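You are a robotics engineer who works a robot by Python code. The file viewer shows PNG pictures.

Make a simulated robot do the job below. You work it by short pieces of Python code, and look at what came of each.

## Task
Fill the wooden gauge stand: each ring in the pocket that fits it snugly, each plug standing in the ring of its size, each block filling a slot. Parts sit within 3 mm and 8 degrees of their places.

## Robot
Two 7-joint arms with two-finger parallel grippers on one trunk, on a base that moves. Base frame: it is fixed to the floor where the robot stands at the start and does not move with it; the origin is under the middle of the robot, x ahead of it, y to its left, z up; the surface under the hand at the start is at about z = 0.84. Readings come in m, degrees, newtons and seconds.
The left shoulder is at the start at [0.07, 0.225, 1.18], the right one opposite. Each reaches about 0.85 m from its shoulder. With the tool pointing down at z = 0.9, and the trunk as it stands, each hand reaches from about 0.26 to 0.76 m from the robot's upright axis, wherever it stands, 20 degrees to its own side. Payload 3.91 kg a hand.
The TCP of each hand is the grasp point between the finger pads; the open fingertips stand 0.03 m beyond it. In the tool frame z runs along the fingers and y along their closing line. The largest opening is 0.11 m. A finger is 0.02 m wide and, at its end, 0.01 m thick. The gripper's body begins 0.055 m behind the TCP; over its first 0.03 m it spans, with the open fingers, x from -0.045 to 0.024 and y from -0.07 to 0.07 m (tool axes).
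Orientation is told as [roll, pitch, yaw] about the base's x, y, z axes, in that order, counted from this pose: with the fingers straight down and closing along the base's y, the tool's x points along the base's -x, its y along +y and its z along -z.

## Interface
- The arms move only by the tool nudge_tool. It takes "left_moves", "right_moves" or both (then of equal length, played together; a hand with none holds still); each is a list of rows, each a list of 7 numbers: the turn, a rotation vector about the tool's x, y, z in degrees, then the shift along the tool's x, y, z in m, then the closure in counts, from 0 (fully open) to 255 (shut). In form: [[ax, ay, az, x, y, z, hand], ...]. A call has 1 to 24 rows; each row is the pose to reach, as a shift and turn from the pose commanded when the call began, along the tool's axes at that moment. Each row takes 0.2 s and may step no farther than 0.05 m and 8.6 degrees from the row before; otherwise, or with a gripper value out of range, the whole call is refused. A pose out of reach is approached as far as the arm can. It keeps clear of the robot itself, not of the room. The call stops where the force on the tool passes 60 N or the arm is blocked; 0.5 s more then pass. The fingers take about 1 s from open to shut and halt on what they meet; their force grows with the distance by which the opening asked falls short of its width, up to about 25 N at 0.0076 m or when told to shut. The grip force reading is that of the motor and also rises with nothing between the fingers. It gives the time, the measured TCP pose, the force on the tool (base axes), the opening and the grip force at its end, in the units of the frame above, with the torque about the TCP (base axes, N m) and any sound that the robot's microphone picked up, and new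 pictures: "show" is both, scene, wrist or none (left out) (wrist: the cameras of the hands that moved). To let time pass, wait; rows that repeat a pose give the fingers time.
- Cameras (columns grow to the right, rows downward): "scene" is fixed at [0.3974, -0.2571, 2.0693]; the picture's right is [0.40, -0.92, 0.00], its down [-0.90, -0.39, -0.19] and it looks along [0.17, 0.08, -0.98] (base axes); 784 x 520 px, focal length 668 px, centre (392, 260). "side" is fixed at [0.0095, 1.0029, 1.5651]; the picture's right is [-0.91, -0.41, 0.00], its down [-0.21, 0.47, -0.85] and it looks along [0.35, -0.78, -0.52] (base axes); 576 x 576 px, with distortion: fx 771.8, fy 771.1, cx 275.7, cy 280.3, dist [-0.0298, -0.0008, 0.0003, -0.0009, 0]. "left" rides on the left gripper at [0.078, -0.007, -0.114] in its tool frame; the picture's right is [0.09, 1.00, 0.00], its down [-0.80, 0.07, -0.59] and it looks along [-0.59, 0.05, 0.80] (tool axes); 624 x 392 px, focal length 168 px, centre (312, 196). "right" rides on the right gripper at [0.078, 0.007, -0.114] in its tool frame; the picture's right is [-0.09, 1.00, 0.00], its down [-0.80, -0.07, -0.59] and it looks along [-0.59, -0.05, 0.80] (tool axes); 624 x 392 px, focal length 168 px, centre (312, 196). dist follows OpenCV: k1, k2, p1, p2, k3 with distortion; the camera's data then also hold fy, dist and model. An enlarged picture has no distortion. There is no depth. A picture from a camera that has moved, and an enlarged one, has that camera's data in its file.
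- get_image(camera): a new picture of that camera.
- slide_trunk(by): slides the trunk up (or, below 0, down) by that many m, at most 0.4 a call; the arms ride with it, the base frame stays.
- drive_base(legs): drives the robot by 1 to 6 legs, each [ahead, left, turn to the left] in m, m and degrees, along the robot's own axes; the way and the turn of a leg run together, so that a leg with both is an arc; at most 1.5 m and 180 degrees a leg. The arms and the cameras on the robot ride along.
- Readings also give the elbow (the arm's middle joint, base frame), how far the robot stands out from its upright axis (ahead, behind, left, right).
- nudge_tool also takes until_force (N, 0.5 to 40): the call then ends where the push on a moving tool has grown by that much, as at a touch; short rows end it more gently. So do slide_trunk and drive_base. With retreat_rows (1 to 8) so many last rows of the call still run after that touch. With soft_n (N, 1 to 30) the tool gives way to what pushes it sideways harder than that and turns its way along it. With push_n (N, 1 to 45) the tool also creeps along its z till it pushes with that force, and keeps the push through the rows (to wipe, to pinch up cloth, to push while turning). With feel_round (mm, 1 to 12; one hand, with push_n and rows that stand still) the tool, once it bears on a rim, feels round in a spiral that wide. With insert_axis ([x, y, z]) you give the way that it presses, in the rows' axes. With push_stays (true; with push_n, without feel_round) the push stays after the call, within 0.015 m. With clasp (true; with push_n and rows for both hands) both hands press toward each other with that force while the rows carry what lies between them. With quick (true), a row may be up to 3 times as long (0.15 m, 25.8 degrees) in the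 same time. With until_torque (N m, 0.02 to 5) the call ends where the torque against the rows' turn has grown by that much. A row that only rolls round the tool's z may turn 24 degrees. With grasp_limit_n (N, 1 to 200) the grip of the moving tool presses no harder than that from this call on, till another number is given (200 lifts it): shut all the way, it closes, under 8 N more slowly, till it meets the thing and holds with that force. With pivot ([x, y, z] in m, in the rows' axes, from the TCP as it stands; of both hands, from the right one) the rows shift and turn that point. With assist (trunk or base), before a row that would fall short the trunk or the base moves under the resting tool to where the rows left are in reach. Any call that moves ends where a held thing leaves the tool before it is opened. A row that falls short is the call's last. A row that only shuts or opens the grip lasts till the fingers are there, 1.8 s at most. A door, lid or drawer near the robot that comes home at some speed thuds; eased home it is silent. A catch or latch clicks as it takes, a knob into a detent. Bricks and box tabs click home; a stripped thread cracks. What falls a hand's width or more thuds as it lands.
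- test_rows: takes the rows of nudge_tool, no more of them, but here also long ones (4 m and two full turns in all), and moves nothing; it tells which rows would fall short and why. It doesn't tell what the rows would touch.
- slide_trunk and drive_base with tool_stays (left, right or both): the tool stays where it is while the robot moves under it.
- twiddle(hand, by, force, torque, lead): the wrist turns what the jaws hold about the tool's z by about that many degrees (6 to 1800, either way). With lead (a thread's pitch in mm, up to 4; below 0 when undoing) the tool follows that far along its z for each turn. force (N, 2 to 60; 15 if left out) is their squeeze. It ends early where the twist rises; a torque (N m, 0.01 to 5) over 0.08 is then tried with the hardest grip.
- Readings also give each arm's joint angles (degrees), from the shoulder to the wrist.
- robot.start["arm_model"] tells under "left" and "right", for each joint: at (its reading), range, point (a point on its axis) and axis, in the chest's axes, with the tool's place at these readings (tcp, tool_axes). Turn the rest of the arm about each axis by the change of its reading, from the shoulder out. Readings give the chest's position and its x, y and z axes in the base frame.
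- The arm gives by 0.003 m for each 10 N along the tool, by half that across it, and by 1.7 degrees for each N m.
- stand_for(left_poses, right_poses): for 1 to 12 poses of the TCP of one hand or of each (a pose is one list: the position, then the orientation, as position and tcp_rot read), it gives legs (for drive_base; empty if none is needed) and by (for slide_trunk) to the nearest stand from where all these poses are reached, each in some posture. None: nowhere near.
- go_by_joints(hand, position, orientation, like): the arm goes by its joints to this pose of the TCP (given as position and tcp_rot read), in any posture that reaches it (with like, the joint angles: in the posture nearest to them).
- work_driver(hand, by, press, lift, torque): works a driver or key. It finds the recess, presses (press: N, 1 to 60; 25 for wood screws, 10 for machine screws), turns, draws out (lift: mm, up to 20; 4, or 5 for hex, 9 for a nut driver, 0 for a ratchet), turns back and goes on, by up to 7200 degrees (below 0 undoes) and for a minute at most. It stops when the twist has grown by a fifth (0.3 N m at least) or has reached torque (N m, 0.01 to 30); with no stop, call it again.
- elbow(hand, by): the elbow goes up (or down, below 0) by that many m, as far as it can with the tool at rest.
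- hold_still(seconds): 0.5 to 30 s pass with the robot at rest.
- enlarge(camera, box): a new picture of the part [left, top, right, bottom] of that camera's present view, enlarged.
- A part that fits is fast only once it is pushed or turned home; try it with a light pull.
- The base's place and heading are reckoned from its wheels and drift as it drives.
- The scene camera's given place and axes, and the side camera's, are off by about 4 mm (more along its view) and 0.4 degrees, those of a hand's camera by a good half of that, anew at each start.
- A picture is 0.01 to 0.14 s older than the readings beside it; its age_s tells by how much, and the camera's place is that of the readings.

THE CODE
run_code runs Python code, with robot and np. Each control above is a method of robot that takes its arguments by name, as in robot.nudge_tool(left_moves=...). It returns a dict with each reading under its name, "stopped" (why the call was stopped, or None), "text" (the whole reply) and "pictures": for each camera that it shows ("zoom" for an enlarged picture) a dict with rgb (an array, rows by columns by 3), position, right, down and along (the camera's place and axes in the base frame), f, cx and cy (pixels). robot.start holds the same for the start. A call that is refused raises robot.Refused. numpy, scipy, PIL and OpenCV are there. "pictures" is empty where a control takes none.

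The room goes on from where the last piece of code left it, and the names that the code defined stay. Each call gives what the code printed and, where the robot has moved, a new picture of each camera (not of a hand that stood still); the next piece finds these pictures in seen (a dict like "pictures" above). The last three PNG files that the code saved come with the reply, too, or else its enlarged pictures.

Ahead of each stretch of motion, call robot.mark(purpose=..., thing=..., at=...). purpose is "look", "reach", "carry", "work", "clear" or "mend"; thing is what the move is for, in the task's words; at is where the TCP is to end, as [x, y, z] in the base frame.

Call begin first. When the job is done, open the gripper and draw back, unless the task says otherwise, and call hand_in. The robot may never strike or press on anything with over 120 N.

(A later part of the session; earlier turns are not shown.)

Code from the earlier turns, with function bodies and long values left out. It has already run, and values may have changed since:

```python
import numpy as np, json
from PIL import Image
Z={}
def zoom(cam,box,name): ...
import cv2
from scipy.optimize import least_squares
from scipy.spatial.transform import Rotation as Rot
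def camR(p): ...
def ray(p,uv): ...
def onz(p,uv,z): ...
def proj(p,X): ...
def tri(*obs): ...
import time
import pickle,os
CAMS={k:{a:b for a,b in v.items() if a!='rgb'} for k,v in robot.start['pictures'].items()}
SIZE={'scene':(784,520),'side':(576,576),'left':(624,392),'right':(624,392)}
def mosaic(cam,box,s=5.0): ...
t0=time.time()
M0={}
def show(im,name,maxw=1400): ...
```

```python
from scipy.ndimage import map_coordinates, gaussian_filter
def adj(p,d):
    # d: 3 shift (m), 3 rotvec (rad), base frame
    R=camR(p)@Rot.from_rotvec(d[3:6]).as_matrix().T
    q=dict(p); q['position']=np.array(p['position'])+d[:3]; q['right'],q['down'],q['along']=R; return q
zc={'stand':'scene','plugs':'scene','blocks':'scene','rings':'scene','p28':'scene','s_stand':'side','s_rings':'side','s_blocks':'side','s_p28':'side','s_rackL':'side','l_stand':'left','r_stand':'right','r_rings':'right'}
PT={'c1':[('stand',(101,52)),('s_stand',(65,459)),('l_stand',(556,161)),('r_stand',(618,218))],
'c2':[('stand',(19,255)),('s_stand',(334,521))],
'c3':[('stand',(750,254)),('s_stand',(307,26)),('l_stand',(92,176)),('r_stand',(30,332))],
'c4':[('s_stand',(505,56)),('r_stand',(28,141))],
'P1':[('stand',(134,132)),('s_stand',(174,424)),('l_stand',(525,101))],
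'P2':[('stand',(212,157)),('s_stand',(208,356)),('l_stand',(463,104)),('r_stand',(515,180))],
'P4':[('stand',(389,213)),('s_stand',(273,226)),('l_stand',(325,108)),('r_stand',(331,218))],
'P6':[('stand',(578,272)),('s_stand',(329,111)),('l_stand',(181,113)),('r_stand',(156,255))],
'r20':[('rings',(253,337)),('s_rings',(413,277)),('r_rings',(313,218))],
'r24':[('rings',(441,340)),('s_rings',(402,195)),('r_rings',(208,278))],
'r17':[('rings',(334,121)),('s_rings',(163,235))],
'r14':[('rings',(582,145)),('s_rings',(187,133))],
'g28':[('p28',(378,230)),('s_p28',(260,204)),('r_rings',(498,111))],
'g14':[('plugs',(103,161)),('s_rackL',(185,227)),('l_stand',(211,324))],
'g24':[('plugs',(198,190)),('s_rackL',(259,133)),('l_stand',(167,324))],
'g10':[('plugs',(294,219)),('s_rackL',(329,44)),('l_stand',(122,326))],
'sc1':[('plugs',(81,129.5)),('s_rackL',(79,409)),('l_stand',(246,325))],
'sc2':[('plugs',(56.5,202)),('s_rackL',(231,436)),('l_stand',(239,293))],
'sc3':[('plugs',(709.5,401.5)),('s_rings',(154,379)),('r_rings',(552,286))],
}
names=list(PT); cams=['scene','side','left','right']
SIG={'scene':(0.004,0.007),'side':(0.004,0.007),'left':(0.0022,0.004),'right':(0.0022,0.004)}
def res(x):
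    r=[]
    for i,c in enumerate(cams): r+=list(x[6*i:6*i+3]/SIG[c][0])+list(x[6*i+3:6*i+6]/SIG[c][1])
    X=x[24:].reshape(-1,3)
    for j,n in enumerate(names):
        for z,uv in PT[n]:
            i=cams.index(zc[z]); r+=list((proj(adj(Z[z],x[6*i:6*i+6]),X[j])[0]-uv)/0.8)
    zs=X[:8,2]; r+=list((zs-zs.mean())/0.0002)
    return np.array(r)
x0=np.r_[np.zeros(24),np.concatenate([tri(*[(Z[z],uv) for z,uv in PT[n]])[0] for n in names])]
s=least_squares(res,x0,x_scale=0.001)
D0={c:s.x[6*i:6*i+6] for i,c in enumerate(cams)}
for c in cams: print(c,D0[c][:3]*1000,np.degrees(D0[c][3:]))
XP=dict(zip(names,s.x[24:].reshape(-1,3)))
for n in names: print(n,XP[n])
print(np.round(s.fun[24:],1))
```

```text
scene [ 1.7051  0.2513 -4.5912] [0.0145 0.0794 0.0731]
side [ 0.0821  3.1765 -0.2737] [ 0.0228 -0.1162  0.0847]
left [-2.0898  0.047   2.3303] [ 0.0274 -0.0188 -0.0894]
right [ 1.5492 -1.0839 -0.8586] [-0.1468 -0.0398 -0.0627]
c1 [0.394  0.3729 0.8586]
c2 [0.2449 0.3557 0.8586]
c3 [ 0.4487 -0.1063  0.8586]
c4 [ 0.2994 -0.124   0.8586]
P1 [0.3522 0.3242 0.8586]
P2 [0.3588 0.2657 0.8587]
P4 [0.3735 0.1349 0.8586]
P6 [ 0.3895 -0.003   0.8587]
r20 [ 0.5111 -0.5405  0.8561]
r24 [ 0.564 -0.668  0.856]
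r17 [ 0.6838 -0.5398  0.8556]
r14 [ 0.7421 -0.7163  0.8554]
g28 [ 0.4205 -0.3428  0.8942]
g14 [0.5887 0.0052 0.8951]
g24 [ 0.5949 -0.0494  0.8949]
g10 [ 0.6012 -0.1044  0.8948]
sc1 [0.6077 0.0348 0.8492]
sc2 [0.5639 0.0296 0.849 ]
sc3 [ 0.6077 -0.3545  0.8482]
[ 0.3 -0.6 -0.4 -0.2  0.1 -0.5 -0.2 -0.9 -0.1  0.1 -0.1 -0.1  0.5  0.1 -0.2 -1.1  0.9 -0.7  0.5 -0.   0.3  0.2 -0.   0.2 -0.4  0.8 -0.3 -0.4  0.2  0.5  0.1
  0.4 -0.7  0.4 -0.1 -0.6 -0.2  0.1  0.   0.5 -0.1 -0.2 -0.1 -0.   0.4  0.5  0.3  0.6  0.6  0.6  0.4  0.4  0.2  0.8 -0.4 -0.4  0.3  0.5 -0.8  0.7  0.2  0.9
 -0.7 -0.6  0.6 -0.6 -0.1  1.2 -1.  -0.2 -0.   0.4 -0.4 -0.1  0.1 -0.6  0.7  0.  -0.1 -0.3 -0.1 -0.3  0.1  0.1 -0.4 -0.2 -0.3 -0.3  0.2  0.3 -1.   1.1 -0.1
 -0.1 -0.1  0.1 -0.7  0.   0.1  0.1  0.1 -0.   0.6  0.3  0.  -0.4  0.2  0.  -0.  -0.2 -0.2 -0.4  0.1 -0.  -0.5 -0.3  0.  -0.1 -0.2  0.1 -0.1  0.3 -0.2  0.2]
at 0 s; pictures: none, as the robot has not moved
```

```python
def prep(p,sig=0.8):
    if 'g' not in p:
        p['g']=np.stack([gaussian_filter(p['rgb'][...,i].astype(np.float32),sig) for i in range(3)],0)
    return p['g']
def edge_search(p,X,T,rng=6,tang=2,wts=None,pol=0,prior=None):
    # X,T: 3D points and tangents. returns measured uv, normals, strength
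    g=prep(p); uv=proj(p,X); t=proj(p,X+T*1e-4)-uv; t/=np.linalg.norm(t,axis=1,keepdims=True)+1e-12
    n=np.stack([t[:,1],-t[:,0]],1)
    ss=np.arange(-rng-1,rng+1.01,0.5); ts=np.linspace(-tang,tang,5)
    P=uv[:,None,None,:]+ss[None,:,None,None]*n[:,None,None,:]+ts[None,None,:,None]*t[:,None,None,:]
    v=np.stack([map_coordinates(g[c],[P[...,1]-0.5,P[...,0]-0.5],order=1,mode='nearest').mean(2) for c in range(3)],-1)
    dv=(v[:,2:]-v[:,:-2]); s2=ss[1:-1]
    if wts is not None:
        m=dv@np.array(wts,float); m=np.abs(m) if pol==0 else m*pol
    else: m=np.linalg.norm(dv,axis=-1)/1.732
    mm=m*(np.exp(-0.5*(s2/prior)**2)[None] if prior else 1)
    k=mm[:,1:-1].argmax(1)+1; i=np.arange(len(X))
    a,b,c=m[i,k-1],m[i,k],m[i,k+1]
    off=np.clip(0.5*(a-c)/np.minimum(a-2*b+c,-1e-6),-1,1)*0.5
    H,W=g.shape[1:]
    ok=(uv[:,0]>rng+3)&(uv[:,0]<W-rng-3)&(uv[:,1]>rng+3)&(uv[:,1]<H-rng-3)&(b>=a)&(b>=c)
    ok&=((X-p['position'])@p['along']>0.01)
    return uv+n*(s2[k]+off)[:,None],n,np.where(ok,b,0)
def circ(c,r,n=48,a0=0,a1=2*np.pi):
    a=a0+(a1-a0)*(np.arange(n)+0.5)/n
    return np.asarray(c)+r*np.stack([np.cos(a),np.sin(a),0*a],1),np.stack([-np.sin(a),np.cos(a),0*a],1)
def seg(a,b,n=10,m=0.1):
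    a=np.asarray(a,float);b=np.asarray(b,float);t=np.linspace(m,1-m,n)[:,None]
    return a+(b-a)*t,np.tile((b-a)/np.linalg.norm(b-a),(n,1))
def Rz(a): return np.array([[np.cos(a),-np.sin(a),0],[np.sin(a),np.cos(a),0],[0,0,1]])
def rect(c,lx,ly,yaw=0,nx=4,ny=10,m=0.15):
    R=Rz(yaw);P=[np.asarray(c)+R@np.array([sx*lx/2,sy*ly/2,0]) for sx,sy in[(1,1),(-1,1),(-1,-1),(1,-1)]]
    return [seg(P[i],P[(i+1)%4],nx if i%2==0 else ny,m) for i in range(4)]
def cat(cs): return np.concatenate([c[0] for c in cs]),np.concatenate([c[1] for c in cs])
# initial stand model
c=(XP['c1']+XP['c2']+XP['c3']+XP['c4'])/4; v=XP['c1']-XP['c3']; yaw=np.arctan2(-v[0],v[1])
Rs=Rz(yaw); sc=adj(Z['stand'],D0['scene']); loc=lambda uv:(Rs.T@(onz(sc,uv,c[2])-c))[:2]
S={'x':c[0],'y':c[1],'z':c[2],'yaw':yaw,'W':0.150,'L':0.482}
for i,(uv,d) in enumerate(zip([(134,132),(212,157),(298,184),(389,213),(485,243),(578,272),(665,300)],[47,33,58,42,63,37,52])):
    l=loc(uv); S[f'pu{i}'],S[f'pv{i}'],S[f'pr{i}']=l[0],l[1],d/2000
for i,(a,b) in enumerate([((73,222),(136,256)),((181,256),(205,279)),((249,278),(348,324)),((392,324),(431,350)),((476,350),(556,391)),((601,390),(654,422))]):
    a,b=loc(a),loc(b); S[f'su{i}'],S[f'sv{i}']=(a+b)/2; S[f'sw{i}'],S[f'sl{i}']=np.abs(a-b)
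v=XP['sc2']-XP['sc3']; ry=np.arctan2(-v[0],v[1]); rc=(XP['sc1']+XP['sc3'])/2
S.update(rx=rc[0],ry=rc[1],rz=0.848,ryaw=ry,rW=0.06,rL=0.403)
def stand_curves(S):
    cs={}
    cs['out']=cat(rect((0,0,0),S['W'],S['L'],0,20,50,0.04))
    for i in range(7): cs[f'p{i}']=circ((S[f'pu{i}'],S[f'pv{i}'],0),S[f'pr{i}'])
    for i in range(6): cs[f's{i}']=cat(rect((S[f'su{i}'],S[f'sv{i}'],0),S[f'sw{i}'],S[f'sl{i}'],0,4,10,0.22))
    R=Rz(S['yaw']);o=np.array([S['x'],S['y'],S['z']])
    return {k:(X@R.T+o,T@R.T) for k,(X,T) in cs.items()}
def all_curves(S):
    cs=stand_curves(S); cs['rack']=cat(rect((S['rx'],S['ry'],S['rz']),S['rW'],S['rL'],S['ryaw'],10,40,0.05)); return cs
def draw(p,curves,box=None,extra=None,k=1.0,col=(255,0,0)):
    im=p['rgb'].copy()
    if box is None:
        uv=np.concatenate([proj(p,c[0]) for c in curves]); box=[uv[:,0].min()-30,uv[:,1].min()-30,uv[:,0].max()+30,uv[:,1].max()+30]
    l,t,r,b=[int(x) for x in box]; l=max(l,0);t=max(t,0)
    im=im[t:b,l:r]
    if k!=1: im=cv2.resize(im,None,fx=k,fy=k,interpolation=cv2.INTER_CUBIC)
    im=np.ascontiguousarray(im)
    for c in curves:
        for u in proj(p,c[0]):
            if np.abs(u).max()<1e4: cv2.circle(im,(int(((u[0]-l)*k-0.5)*16),int(((u[1]-t)*k-0.5)*16)),16,col,-1,cv2.LINE_AA,4)
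    if extra is not None:
        for u in extra: cv2.circle(im,(int(((u[0]-l)*k-0.5)*16),int(((u[1]-t)*k-0.5)*16)),16,(0,255,255),-1,cv2.LINE_AA,4)
    return im
for c_ in cams: prep(M0[c_])
keys=list(S); D=dict(D0)
for it,rng in enumerate([7,4,3]):
    cs=all_curves(S); X,T=cat(list(cs.values())); obs={}
    for c_ in cams:
        m,n,st=edge_search(adj(M0[c_],D[c_]),X,T,rng); ok=st>2.5; obs[c_]=(ok,m[ok],n[ok])
    nP=len(names)
    def res2(x):
        r=[]; S2=dict(zip(keys,x[24:24+len(keys)])); X,_=cat(list(all_curves(S2).values())); XX=x[24+len(keys):].reshape(-1,3)
        for i,c_ in enumerate(cams):
            r+=[x[6*i:6*i+3]/SIG[c_][0],x[6*i+3:6*i+6]/SIG[c_][1]]
        for i,c_ in enumerate(cams):
            ok,m,n=obs[c_]; e=((proj(adj(M0[c_],x[6*i:6*i+6]),X[ok])-m)*n).sum(1)
            r.append(np.sign(e)*np.sqrt(2*np.log1p(0.5*(e/0.7)**2))*0.6)
        for j,nm in enumerate(names[8:]):
            for z,uv in PT[nm]:
                i=cams.index(zc[z]); r.append((proj(adj(Z[z],x[6*i:6*i+6]),XX[j])[0]-uv)/0.8)
        for grp in ([0,1,2,3],[4,5,6,7],[8,9,10]): r.append((XX[grp,2]-XX[grp,2].mean())/0.0002)
        return np.concatenate(r)
    x0=np.r_[np.concatenate([D[c_] for c_ in cams]),[S[k] for k in keys],np.concatenate([XP[n] for n in names[8:]])]
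    s=least_squares(res2,x0,x_scale=0.001,max_nfev=25)
    D={c_:s.x[6*i:6*i+6] for i,c_ in enumerate(cams)}; S=dict(zip(keys,s.x[24:24+len(keys)]))
    XP.update(zip(names[8:],s.x[24+len(keys):].reshape(-1,3)))
for c_ in cams:
    ok,m,n=obs[c_]; X,_=cat(list(all_curves(S).values())); e=((proj(adj(M0[c_],D[c_]),X[ok])-m)*n).sum(1)
    print(c_,D[c_][:3]*1000,np.degrees(D[c_][3:]),ok.sum(),np.median(np.abs(e)))
print({k:round(v*1000,2) for k,v in S.items()})
for n in names[8:]: print(n,XP[n])
show(draw(adj(M0['scene'],D['scene']),list(stand_curves(S).values())),'a',1500)
show(draw(adj(M0['side'],D['side']),list(all_curves(S).values())),'b')
```

```text
scene [-0.5982 -2.5086 -5.494 ] [ 0.1735 -0.0328  0.0849] 739 0.07994928511336999
side [-0.103   4.0633 -2.4096] [-0.0798 -0.1354  0.0931] 724 0.10587201433278401
left [-1.7408  0.2191  2.6661] [ 0.046   0.1336 -0.0688] 535 0.09647141618542743
right [ 1.9626 -0.685  -0.2747] [-0.1384  0.1016 -0.0454] 643 0.11431857539710988
{'x': np.float64(346.4), 'y': np.float64(125.37), 'z': np.float64(858.82), 'yaw': np.float64(113.12), 'W': np.float64(150.8), 'L': np.float64(482.67), 'pu0': np.float64(28.1), 'pv0': np.float64(197.64), 'pr0': np.float64(22.25), 'pu1': np.float64(28.13), 'pv1': np.float64(138.8), 'pr1': np.float64(15.72), 'pu2': np.float64(28.12), 'pv2': np.float64(74.95), 'pr2': np.float64(27.26), 'pu3': np.float64(28.13), 'pv3': np.float64(7.03), 'pr3': np.float64(19.73), 'pu4': np.float64(28.11), 'pv4': np.float64(-63.37), 'pr4': np.float64(29.74), 'pu5': np.float64(28.12), 'pv5': np.float64(-131.78), 'pr5': np.float64(17.72), 'pu6': np.float64(28.12), 'pv6': np.float64(-195.16), 'pr6': np.float64(24.73), 'su0': np.float64(-47.29), 'sv0': np.float64(188.62), 'sw0': np.float64(10.27), 'sl0': np.float64(51.49), 'su1':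 np.float64(-47.27), 'sv1': np.float64(123.23), 'sw1': np.float64(10.19), 'sl1': np.float64(21.32), 'su2': np.float64(-47.27), 'sv2': np.float64(45.28), 'sw2': np.float64(10.26), 'sl2': np.float64(76.64), 'su3': np.float64(-47.28), 'sv3': np.float64(-37.68), 'sw3': np.float64(10.23), 'sl3': np.float64(31.4), 'su4': np.float64(-47.26), 'sv4': np.float64(-113.15), 'sw4': np.float64(10.26), 'sl4': np.float64(61.59), 'su5': np.float64(-47.28), 'sv5': np.float64(-193.64), 'sw5': np.float64(10.22), 'sl5': np.float64(41.45), 'rx': np.float64(607.4), 'ry': np.float64(-159.43), 'rz': np.float64(848.95), 'ryaw': np.float64(113.17), 'rW': np.float64(60.43), 'rL': np.float64(402.49)}
r20 [ 0.5107 -0.5392  0.8574]
r24 [ 0.5635 -0.6663  0.8574]
r17 [ 0.6832 -0.5384  0.8574]
r14 [ 0.7414 -0.7143  0.8574]
g28 [ 0.4204 -0.3422  0.8952]
g14 [0.5885 0.0056 0.8953]
g24 [ 0.5947 -0.0489  0.8952]
g10 [ 0.601  -0.104   0.8952]
sc1 [0.6075 0.0352 0.8495]
sc2 [0.5636 0.0301 0.8494]
sc3 [ 0.6073 -0.3536  0.8494]
at 0 s; pictures: a.png, b.png
```

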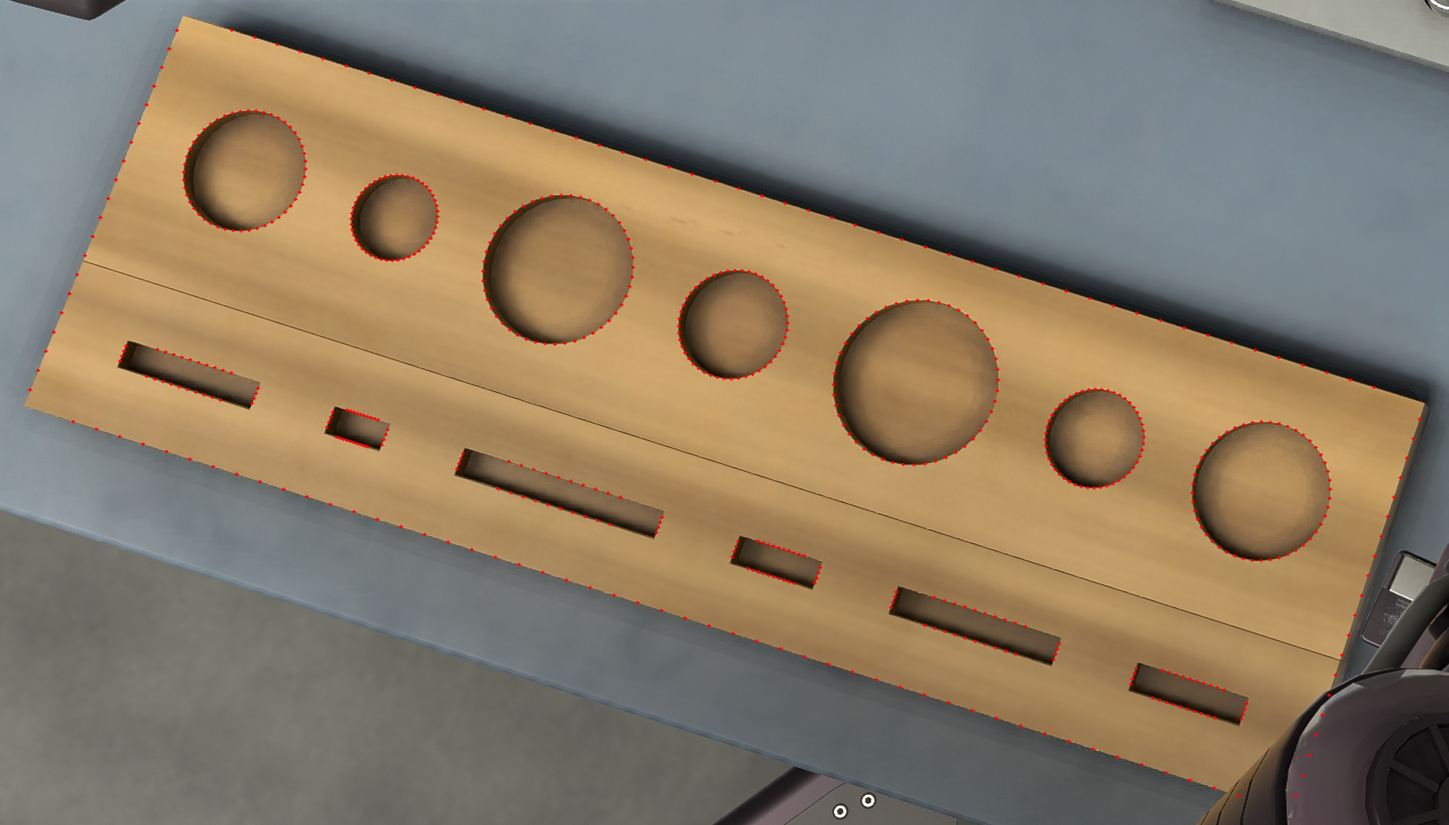

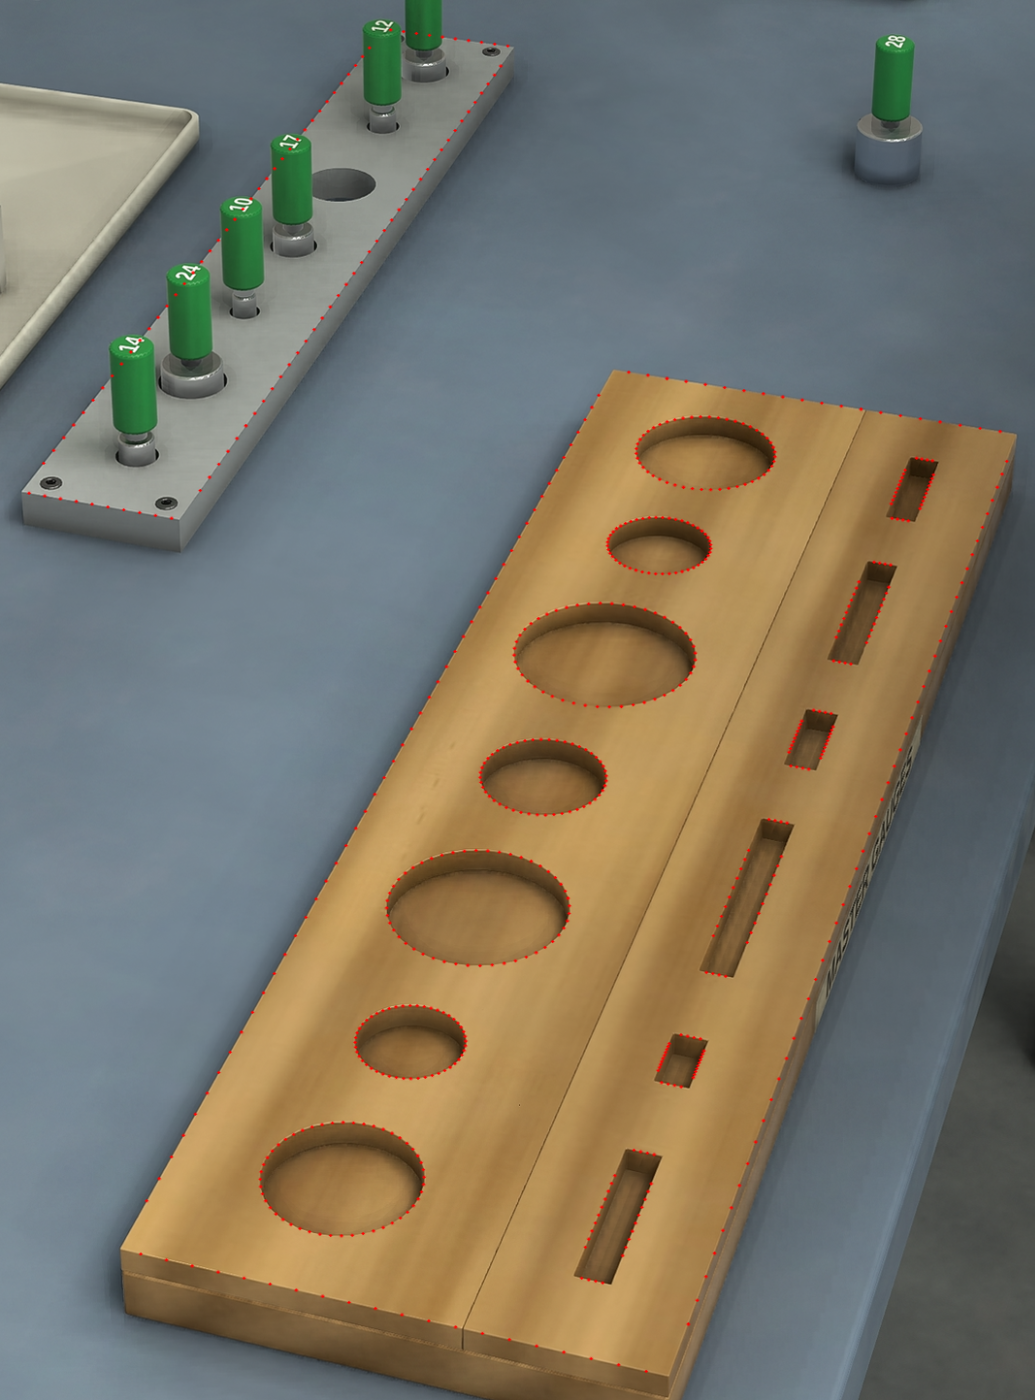

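```python
def res3(x):
    S2=dict(zip(keys,x[24:24+len(keys)]))
    return np.r_[res2(x),(S2['L']-0.480)/0.00003]
s=least_squares(res3,s.x,x_scale=0.001,max_nfev=40)
D={c_:s.x[6*i:6*i+6] for i,c_ in enumerate(cams)}; S=dict(zip(keys,[float(v) for v in s.x[24:24+len(keys)]]))
XP.update(zip(names[8:],s.x[24+len(keys):].reshape(-1,3)))
for c_ in cams: print(c_,D[c_][:3]*1000,np.degrees(D[c_][3:]))
print({k:round(v*1000,2) for k,v in S.items()})
for n in names[8:]: print(n,XP[n])
V={c_:adj(M0[c_],D[c_]) for c_ in cams}
def crop(p,X,h,k=1,w=None):
    u=proj(p,X)[0]; w=w or h; l,t=int(u[0]-w),int(u[1]-h)
    im=cv2.getRectSubPix(p['rgb'],(2*w,2*h),(l+w-0.5,t+h-0.5))
    q=dict(p); q.pop('g',None); q['rgb']=cv2.resize(im,None,fx=k,fy=k,interpolation=cv2.INTER_CUBIC) if k!=1 else im
    q['f']=p['f']*k; q['cx']=(p['cx']-l)*k; q['cy']=(p['cy']-t)*k
    return q
Cb=crop(V['scene'],[0.77,-0.09,0.86],330,1.7,400); show(Cb['rgb'],'a')
Cs=crop(V['side'],[0.76,-0.07,0.86],240,2,300); show(Cs['rgb'],'b')
Cr=crop(V['side'],[0.62,-0.61,0.85],170,2,350); show(Cr['rgb'],'c')
```

```text
scene [-1.0003 -0.6882 -9.1467] [ 0.1717 -0.0313  0.0849]
side [ 1.5987 -1.1169 -3.2747] [-0.0785 -0.134   0.0933]
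left [-2.1747 -0.3338  3.1947] [ 0.0432  0.1375 -0.0687]
right [2.0096 0.8822 0.566 ] [-0.137   0.099  -0.0455]
{'x': 346.24, 'y': 125.03, 'z': 861.78, 'yaw': 113.12, 'W': 149.97, 'L': 480.0, 'pu0': 27.95, 'pv0': 196.55, 'pr0': 22.13, 'pu1': 27.97, 'pv1': 138.04, 'pr1': 15.64, 'pu2': 27.97, 'pv2': 74.54, 'pr2': 27.11, 'pu3': 27.97, 'pv3': 6.99, 'pr3': 19.62, 'pu4': 27.96, 'pv4': -63.02, 'pr4': 29.57, 'pu5': 27.96, 'pv5': -131.05, 'pr5': 17.62, 'pu6': 27.96, 'pv6': -194.08, 'pr6': 24.59, 'su0': -47.03, 'sv0': 187.58, 'sw0': 10.21, 'sl0': 51.2, 'su1': -47.01, 'sv1': 122.55, 'sw1': 10.13, 'sl1': 21.2, 'su2': -47.01, 'sv2': 45.02, 'sw2': 10.2, 'sl2': 76.21, 'su3': -47.02, 'sv3': -37.48, 'sw3': 10.18, 'sl3': 31.23, 'su4': -47.0, 'sv4': -112.53, 'sw4': 10.21, 'sl4': 61.25, 'su5': -47.02, 'sv5': -192.58, 'sw5': 10.17, 'sl5': 41.23, 'rx': 605.81, 'ry': -158.2, 'rz': 851.96, 'ryaw': 113.17, 'rW': 60.1, 'rL': 400.28}
r20 [ 0.5097 -0.5359  0.8604]
r24 [ 0.5622 -0.6623  0.8604]
r17 [ 0.6812 -0.5351  0.8604]
r14 [ 0.739  -0.71    0.8604]
g28 [ 0.4198 -0.3399  0.8979]
g14 [0.5871 0.0059 0.8981]
g24 [ 0.5932 -0.0483  0.898 ]
g10 [ 0.5995 -0.103   0.898 ]
sc1 [0.6059 0.0353 0.8525]
sc2 [0.5622 0.0303 0.8524]
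sc3 [ 0.6057 -0.3513  0.8524]
at 0 s; pictures: a.png, b.png, c.png
```

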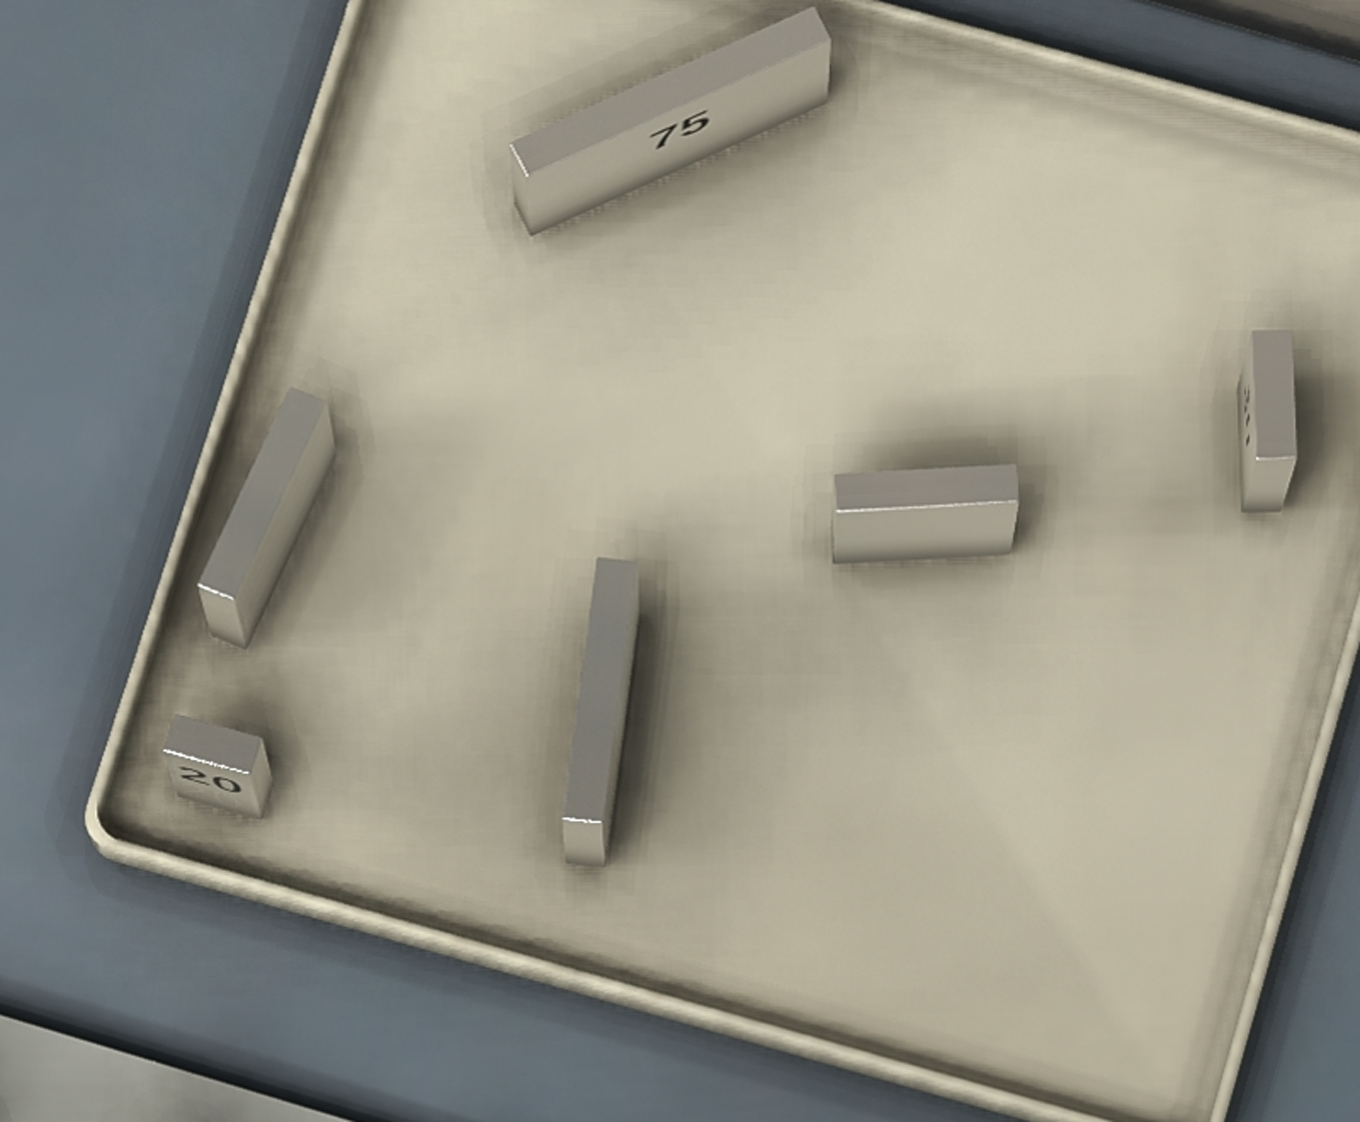

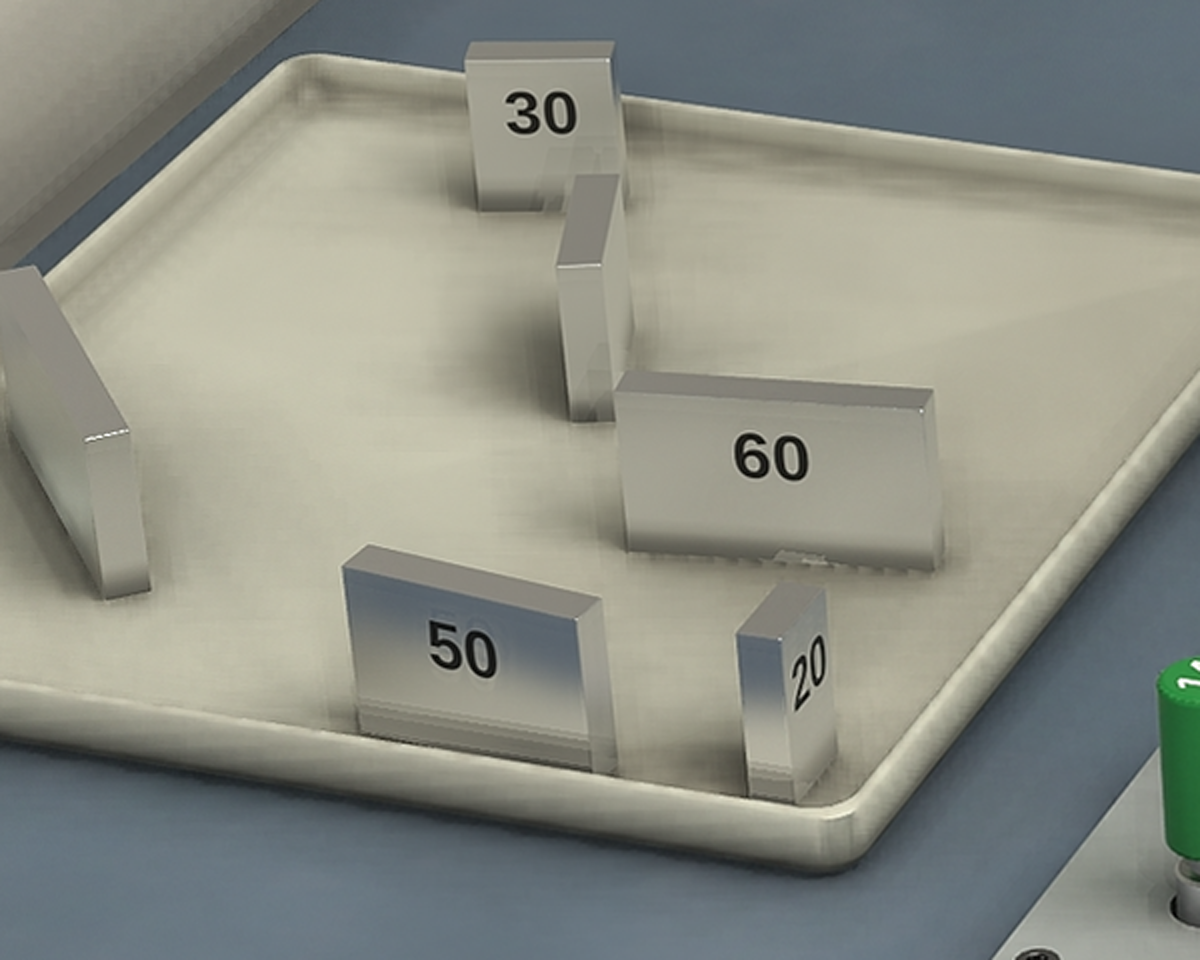

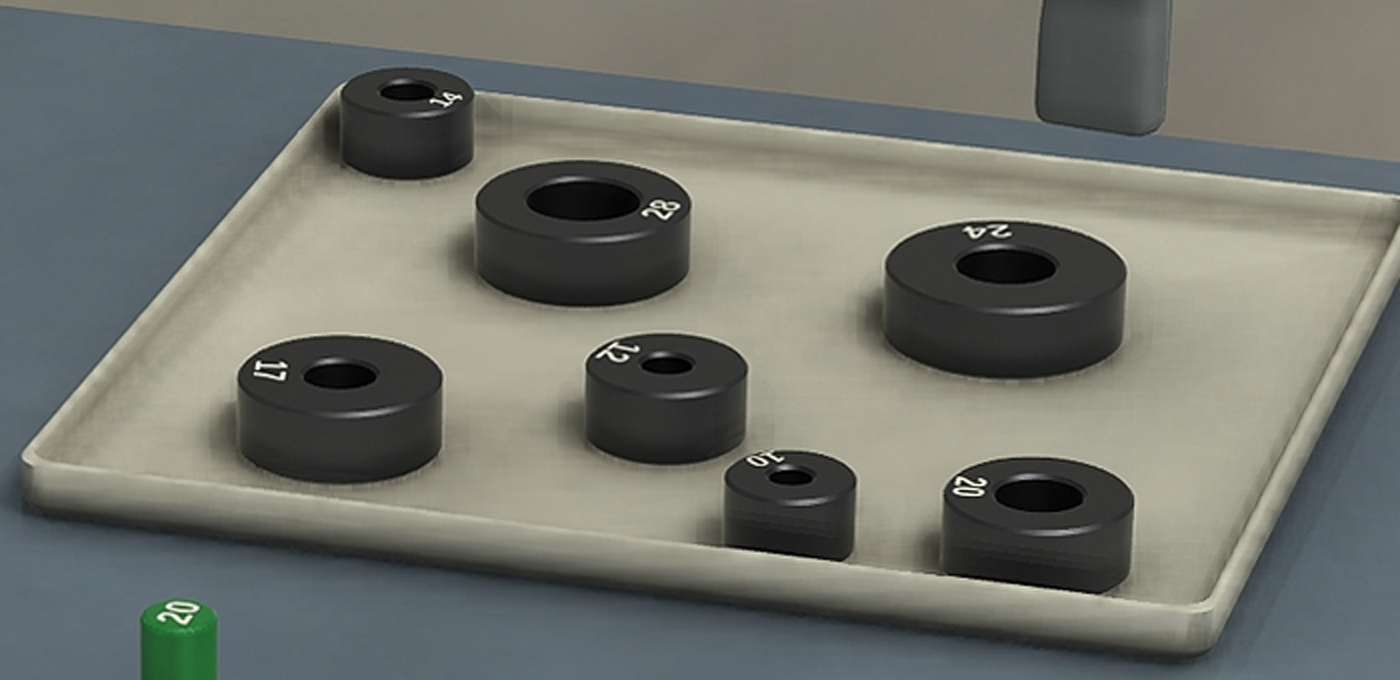

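```python
def height(p,uv,xy):
    o,d=ray(p,uv); t=np.dot(np.array(xy)-o[:2],d[:2])/np.dot(d[:2],d[:2]); return o[2]+t*d[2]
for a,b in [((563,818),(922,411)),((602,821),(935,390)),((598,558),(614,392)),((199,585),(577,619)),((293,388),(343,568)),((835,474),(556,266)),((1253,331),(465,59)),((528,175),(129,431)),((164,749),(782,638))]:
    print(tri((Cb,a),(Cs,b)))
X=tri((Cb,(563,818)),(Cs,(922,411)))[0]; print('bottom',height(Cs,(934,572),X[:2]))
X=tri((Cb,(528,175)),(Cs,(129,431)))[0]; print('bottom',height(Cs,(150,590),X[:2]))
print('tray corner',tri((Cb,(97,835)),(Cs,(843,812))))
sd=adj(Z['s_rackL'],D['side']); X=onz(sd,(249,457),S['rz']); print('table',height(sd,(249,500),X[:2]))
sd=adj(Z['s_p28'],D['side']); 
for v in [(260,204),(254,308),(252,330),(249,396)]: print('p28',height(sd,v,XP['g28'][:2]))
def spos(u,v,z=0): return np.array([S['x'],S['y'],S['z']+z])+Rz(S['yaw'])@np.array([u,v,0])
Cp=crop(V['side'],spos(-0.01,0.19),110,3,200)
show(draw(Cp,[circ(spos(S['pu0'],S['pv0'],-0.008),S['pr0']),cat(rect(spos(S['su0'],S['sv0'],-0.008),S['sw0'],S['sl0'],S['yaw']))],[0,0,1200,660]),'a')
Cg=crop(V['scene'],[0.62,-0.61,0.85],450,1.4,480); show(Cg['rgb'],'b')
```

```text
(array([ 0.7015, -0.0923,  0.8767]), [2.1408697412384037e-06, 2.1408697410530835e-06])
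(array([ 0.7039, -0.1005,  0.8768]), [0.00038921831726458633, 0.00038921831726453185])
(array([ 0.7585, -0.0753,  0.8766]), [0.00010706302358967202, 0.00010706302358945942])
(array([0.7178, 0.0017, 0.8769]), [3.2492333464520435e-05, 3.249233346458034e-05])
(array([0.7675, 0.0019, 0.876 ]), [9.574857391119993e-05, 9.57485739110919e-05])
(array([ 0.7968, -0.1151,  0.8767]), [3.8990484761471264e-05, 3.899048476183612e-05])
(array([ 0.864 , -0.1861,  0.8771]), [0.00010753756475386909, 0.00010753756475390598])
(array([ 0.8334, -0.0252,  0.8764]), [3.610930055330013e-05, 3.610930055351629e-05])
(array([ 0.6807, -0.007 ,  0.8772]), [0.0001952888914602248, 0.00019528889145982252])
bottom 0.8420307549098234
bottom 0.8422706490089968
tray corner (array([0.6633, 0.004 , 0.8511]), [0.00011482900680476229, 0.00011482900680461101])
table 0.8383423501891499
p28 0.8978663541745472
p28 0.8658098060665474
p28 0.8589267658477759
p28 0.8381398220078242
at 0 s; pictures: a.png, b.png
```

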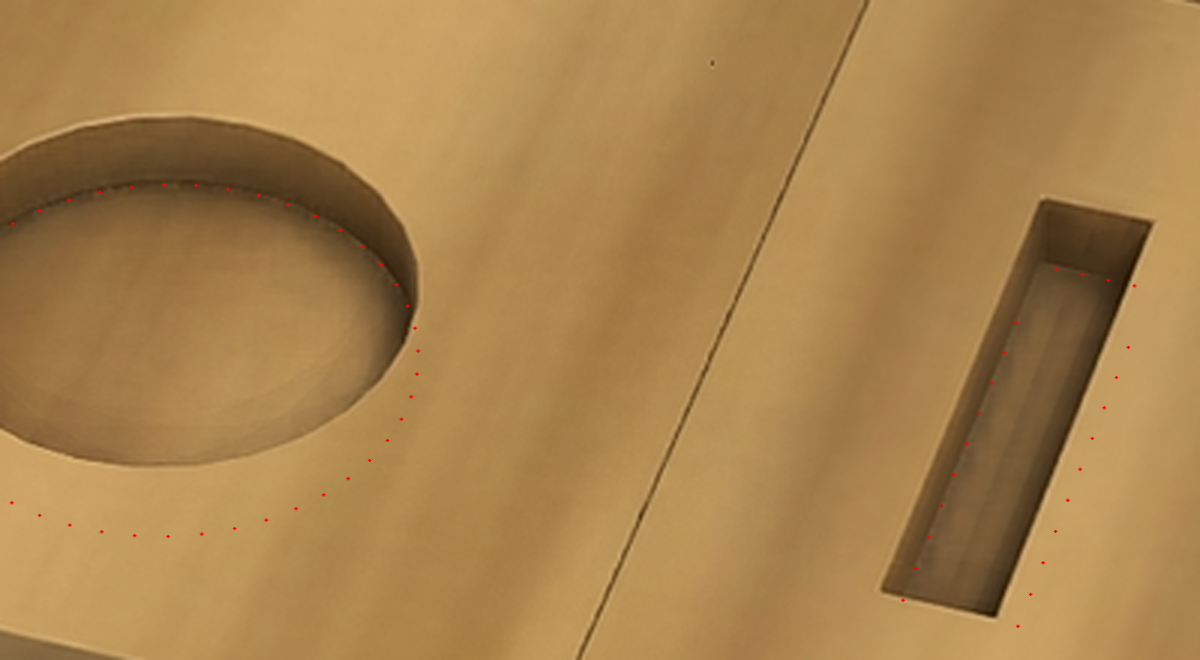

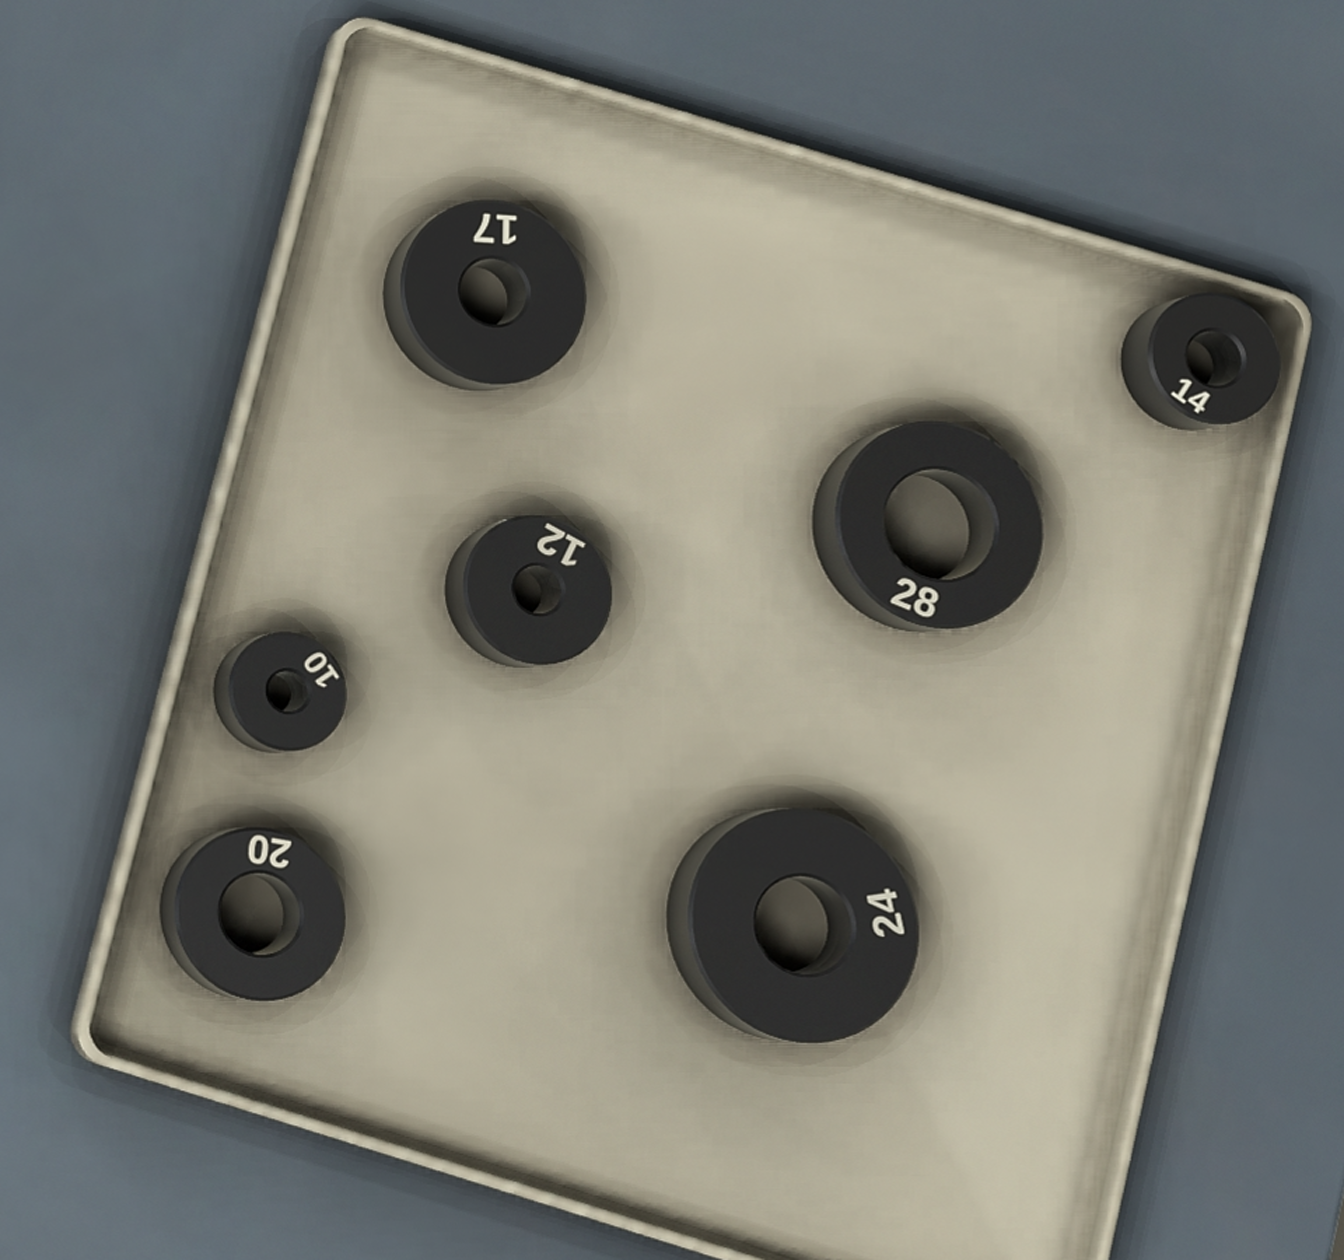

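```python
def cyl_sil(cpos,c,r,z0,z1,n=20,ns=6,ch=0.0005,parts='tbs',ax=None):
    # vertical cylinder; c xy; outline seen from cpos (above)
    d=np.array(cpos[:2])-np.array(c[:2]); L=np.linalg.norm(d); a=np.arctan2(d[1],d[0]); h=np.arccos(min(r/L,1)) if L>r else 0
    out=[]
    if 't' in parts: out.append(circ((c[0],c[1],z1-ch*0.5),r-ch*0.3,n,a+h+0.05,a+2*np.pi-h-0.05))
    if 'b' in parts: out.append(circ((c[0],c[1],z0+ch*0.5),r-ch*0.3,n,a-h+0.05,a+h-0.05))
    if 's' in parts:
        for sg in(1,-1):
            e=np.array(c[:2])+r*np.array([np.cos(a+sg*h),np.sin(a+sg*h)])
            A,B=np.r_[e,z0],np.r_[e,z1]
            out.append(seg(A,B,ns,0.15) if sg==1 else seg(B,A,ns,0.15))
    return cat(out)
def fit(curvefn,x0,views,rngs=(8,4,3),thr=3,prior=None,wts=None,pol=0,sig=0.7,verbose=False,tang=2):
    x=np.array(x0,float)
    for rng in rngs:
        ob=[]
        for p in views:
            X,T=curvefn(x,p); m,n,st=edge_search(p,X,T,rng,tang,wts,pol); ok=st>thr; ob.append((ok,m[ok],n[ok]))
        def errs(x): return [((proj(p,curvefn(x,p)[0][ok])-m)*n).sum(1) for p,(ok,m,n) in zip(views,ob)]
        sg=max(sig,rng/5)
        def r(x):
            e=np.concatenate(errs(x)); e=np.sign(e)*np.sqrt(2*np.log1p(0.5*(e/sg)**2))
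            return np.r_[e,prior(x)] if prior else e
        s=least_squares(r,x,x_scale=0.001,max_nfev=30); x=s.x
    info=[(len(e),int((np.abs(e)<1).sum()),round(float(np.median(np.abs(e))),2) if len(e) else None) for e in errs(x)]
    try: sd=np.sqrt(np.diag(np.linalg.inv(s.jac.T@s.jac)))
    except Exception: sd=None
    fit.sd=sd; fit.ob=ob
    return x,info
ZT=S['z']-0.024
RING={}
for n,uv,d in [(17,(494,292),48),(12,(538,589),38),(10,(288,691),30),(20,(261,914),43),(24,(805,925),58),(28,(940,525),53),(14,(1215,358),34)]:
    c=onz(Cg,uv,0.860)
    x,info=fit(lambda x,p:cyl_sil(p['position'],x[:2],x[2],x[3]-0.018,x[3],30),[c[0],c[1],d/2000,0.860],[V['scene'],V['side']],(4,3,2))
    RING[n]=dict(c=x[:2],d=d/1000); print(n,x*1000,info)
BL={}
for n,a,b in [(60,(583,819),(618,560)),(50,(217,591),(311,394)),(20,(170,732),(256,755)),(75,(520,159),(822,23)),(40,(835,492),(1017,483)),(30,(1275,457),(1273,331))]:
    A,B=onz(Cb,a,0.877),onz(Cb,b,0.877); v=B-A
    x,info=fit(lambda x,p:cat(rect((x[0],x[1],x[3]),0.009,n/1000,x[2],5,16)),[*(A+B)[:2]/2,np.arctan2(-v[0],v[1]),0.877],[V['scene'],V['side']],(3,2,2),thr=2)
    BL[n]=dict(c=x[:2],yaw=x[2]); print(n,x[[0,1,3]]*1000,np.degrees(x[2]),info,np.linalg.norm(v))
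PL={}
pz=adj(Z['plugs'],D['scene'])
for n,uv in [(14,(103,161)),(24,(198,190)),(10,(294,219)),(17,(391,248)),(12,(586,308)),(20,(684,337)),(28,None)]:
    c=onz(pz,uv,0.898) if uv else XP['g28']
    x,info=fit(lambda x,p:cyl_sil(p['position'],x[:2],x[2],x[3]-0.034,x[3],20,12,0.001,'ts'),[c[0],c[1],0.0075,0.898],[V['scene'],V['side']],(4,3,2),wts=(-0.5,1,-0.5),thr=2)
    PL[n]=dict(c=x[:2]); print(n,x*1000,info)
```

```text
17 [ 681.2768 -535.3889   23.8026  859.8969] [(67, 58, 0.4), (72, 69, 0.27)]
12 [ 614.1538 -572.3656   18.8304  859.8622] [(66, 58, 0.35), (72, 72, 0.29)]
10 [ 564.639  -523.2976   14.9225  859.5776] [(67, 64, 0.24), (56, 42, 0.37)]
20 [ 509.8954 -536.6373   21.3627  859.6691] [(65, 57, 0.35), (60, 50, 0.31)]
24 [ 562.2292 -662.6502   28.7821  859.7809] [(66, 57, 0.34), (72, 70, 0.25)]
28 [ 670.9714 -660.5117   26.272   859.7775] [(70, 61, 0.35), (72, 71, 0.19)]
14 [ 739.7045 -711.1149   16.7946  859.7675] [(68, 59, 0.36), (71, 69, 0.28)]
60 [731.2496 -88.0872 876.7908] -73.17065678573229 [(24, 19, 0.43), (42, 42, 0.27)] 0.05906772463980773
50 [742.7403  -2.1587 876.7611] -89.50682332957317 [(34, 29, 0.21), (42, 42, 0.12)] 0.0493825079993425
20 [686.2209 -16.061  876.7275] -173.17351861120474 [(40, 20, 1.08), (29, 26, 0.22)] 0.019436151960599828
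75 [864.4505 -46.43   876.5949] -130.85614537091618 [(41, 36, 0.49), (28, 24, 0.15)] 0.07422840903257549
40 [ 801.9208 -134.7029  876.9877] -152.9910446807445 [(41, 25, 0.81), (37, 37, 0.28)] 0.03985844622178541
30 [ 852.391  -196.021   876.9495] -65.10572682742931 [(37, 32, 0.43), (42, 42, 0.28)] 0.029098260770410184
14 [587.1084   5.9535   7.8458 898.3041] [(42, 40, 0.24), (44, 44, 0.19)]
24 [593.3518 -48.745    7.8564 898.2814] [(42, 40, 0.23), (44, 44, 0.12)]
10 [ 599.5863 -103.4375    7.8178  898.3437] [(41, 40, 0.31), (44, 44, 0.23)]
17 [ 605.8294 -158.0804    7.8012  898.2975] [(40, 38, 0.46), (44, 44, 0.19)]
12 [ 618.3111 -267.5098    7.8043  898.252 ] [(41, 36, 0.33), (44, 44, 0.22)]
20 [ 624.5082 -322.2113    7.804   898.2883] [(42, 40, 0.32), (44, 44, 0.21)]
28 [ 419.8355 -340.2862    7.8194  898.1199] [(44, 44, 0.19), (44, 44, 0.22)]
at 0 s; pictures: none, as the robot has not moved
```

```python
POCK={20:0,10:1,28:2,12:3,24:4,14:5,17:6}; SLOT={50:0,20:1,75:2,30:3,60:4,40:5}
def pocket(n): i=POCK[n]; return spos(S[f'pu{i}'],S[f'pv{i}'])
def slot(n): i=SLOT[n]; return spos(S[f'su{i}'],S[f'sv{i}'])
for n in POCK: print(n,pocket(n),RING[n]['c'])
for n in SLOT: print(n,slot(n),BL[n]['c'])
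st=adj(robot.start['pictures']['scene'],D['scene'])
for uv in [(0,334),(250,413),(560,505),(133,13),(768,193),(700,519)]: print('table',onz(st,uv,ZT))
for uv in [(203,402),(148,465),(215,402)]: print('base',onz(st,uv,0.25))
print(robot.start['text'])
for n in POCK:
    r=robot.stand_for(right_poses=[[*RING[n]['c'],0.885,0,0,-30],[*pocket(n)[:2],0.9,0,0,30]])
    print(n,r['text'] if r else r)
zoom('side',[376,0,576,400],'a'); zoom('scene',[0,380,330,520],'b'); zoom('side',[300,300,576,576],'c')
```

```text
20 [0.3518 0.3235 0.8618] [ 0.5099 -0.5366]
10 [0.3585 0.2654 0.8618] [ 0.5646 -0.5233]
28 [0.3656 0.2023 0.8618] [ 0.671  -0.6605]
12 [0.3732 0.1351 0.8618] [ 0.6142 -0.5724]
24 [0.3811 0.0656 0.8618] [ 0.5622 -0.6627]
14 [ 0.3888 -0.002   0.8618] [ 0.7397 -0.7111]
17 [ 0.3959 -0.0646  0.8618] [ 0.6813 -0.5354]
50 [0.2783 0.3061 0.8618] [ 0.7427 -0.0022]
20 [0.2857 0.2415 0.8618] [ 0.6862 -0.0161]
75 [0.2945 0.1645 0.8618] [ 0.8645 -0.0464]
30 [0.3038 0.0825 0.8618] [ 0.8524 -0.196 ]
60 [0.3122 0.0079 0.8618] [ 0.7312 -0.0881]
40 [ 0.3213 -0.0716  0.8618] [ 0.8019 -0.1347]
table [0.198  0.4409 0.8378]
table [ 0.2555 -0.0394  0.8378]
table [ 0.3324 -0.6018  0.8378]
table [0.8658 0.5207 0.8378]
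table [ 1.0178 -0.7609  0.8378]
table [ 0.4084 -0.8318  0.8378]
base [0.1631 0.1923 0.25  ]
base [-0.0383  0.251   0.25  ]
base [0.1759 0.1631 0.25  ]
clock: 0.0
left_position: [0.4808, 0.1761, 1.1831]
left_tcp_rot: [0.0, 0.1, -0.1]
left_ft_force: [-0.2, 0.3, -0.7]
left_wrist_torque: [0.0, 0.01, 0.01]
left_finger_gap: 0.11
left_grasp_force: 0.1
left_joint angles: [151.2, 22.8, -131.1, 90.1, -83.7, 53.8, 139.3]
left_elbow: [0.2149, 0.3283, 1.4198]
right_position: [0.3812, -0.2278, 1.1289]
right_tcp_rot: [0.0, 0.0, 0.0]
right_ft_force: [0.0, 0.5, -0.2]
right_wrist_torque: [0.01, -0.03, 0.0]
right_finger_gap: 0.1099
right_grasp_force: 0.1
right_joint angles: [-11.3, 140.4, 38.2, 122.1, -71.3, 49.6, 153.8]
right_elbow: [0.1293, -0.4085, 1.414]
trunk travel left (down, up): [-0.675, 0.265]
robot x, y, heading: [0.0016, -0.0002, -0.2]
stands out: [0.533, 0.265, 0.406, 0.485]
chest position: [0.004, -0.0009, 1.1794]
chest axes: [[1.0, 0.0, -0.0034], [0.0, 1.0, 0.0004], [0.0034, -0.0004, 1.0]]
20 legs: [[0.075, 0.0, 0.0], [0.0, 0.0, 30.0]]
by: 0.1
10 legs: [[0.075, 0.0, 0.0], [0.0, 0.0, 15.0]]
by: 0.0
28 legs: [[0.075, -0.15, 0.0], [0.0, 0.0, 30.0]]
by: 0.0
12 legs: [[0.15, 0.0, 0.0], [0.0, 0.0, 15.0]]
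by: -0.1
24 legs: [[0.075, -0.15, 0.0], [0.0, 0.0, 15.0]]
by: 0.0
14 legs: [[0.225, -0.225, 0.0], [0.0, 0.0, 30.0]]
by: -0.1
17 legs: [[0.15, -0.075, 0.0]]
by: -0.1
a (576, 576, 3) {'position': array([0.0095, 1.0029, 1.5651]), 'right': array([-0.9122, -0.4097,  0.    ]), 'down': array([-0.2131,  0.4745, -0.8541]), 'along': array([ 0.3499, -0.7791, -0.5201]), 'f': 1100.8, 'cx': 139.2, 'cy': 404.0, 'age_s': 0.113}
b (520, 784, 3) {'position': array([ 0.3974, -0.2571,  2.0693]), 'right': array([ 0.4012, -0.916 ,  0.    ]), 'down': array([-0.8995, -0.394 , -0.1887]), 'along': array([ 0.1729,  0.0757, -0.982 ]), 'f': 1587.0, 'cx': 931.3, 'cy': -97.7, 'age_s': 0.086}
c (576, 576, 3) {'position': array([0.0095, 1.0029, 1.5651]), 'right': array([-0.9122, -0.4097,  0.    ]), 'down': array([-0.2131,  0.4745, -0.8541]), 'along': array([ 0.3499, -0.7791, -0.5201]), 'f': 1593.0, 'cx': -50.3, 'cy': -40.8, 'age_s': 0.113}
at 0 s; pictures: scene, side, a.png, b.png, c.png
```

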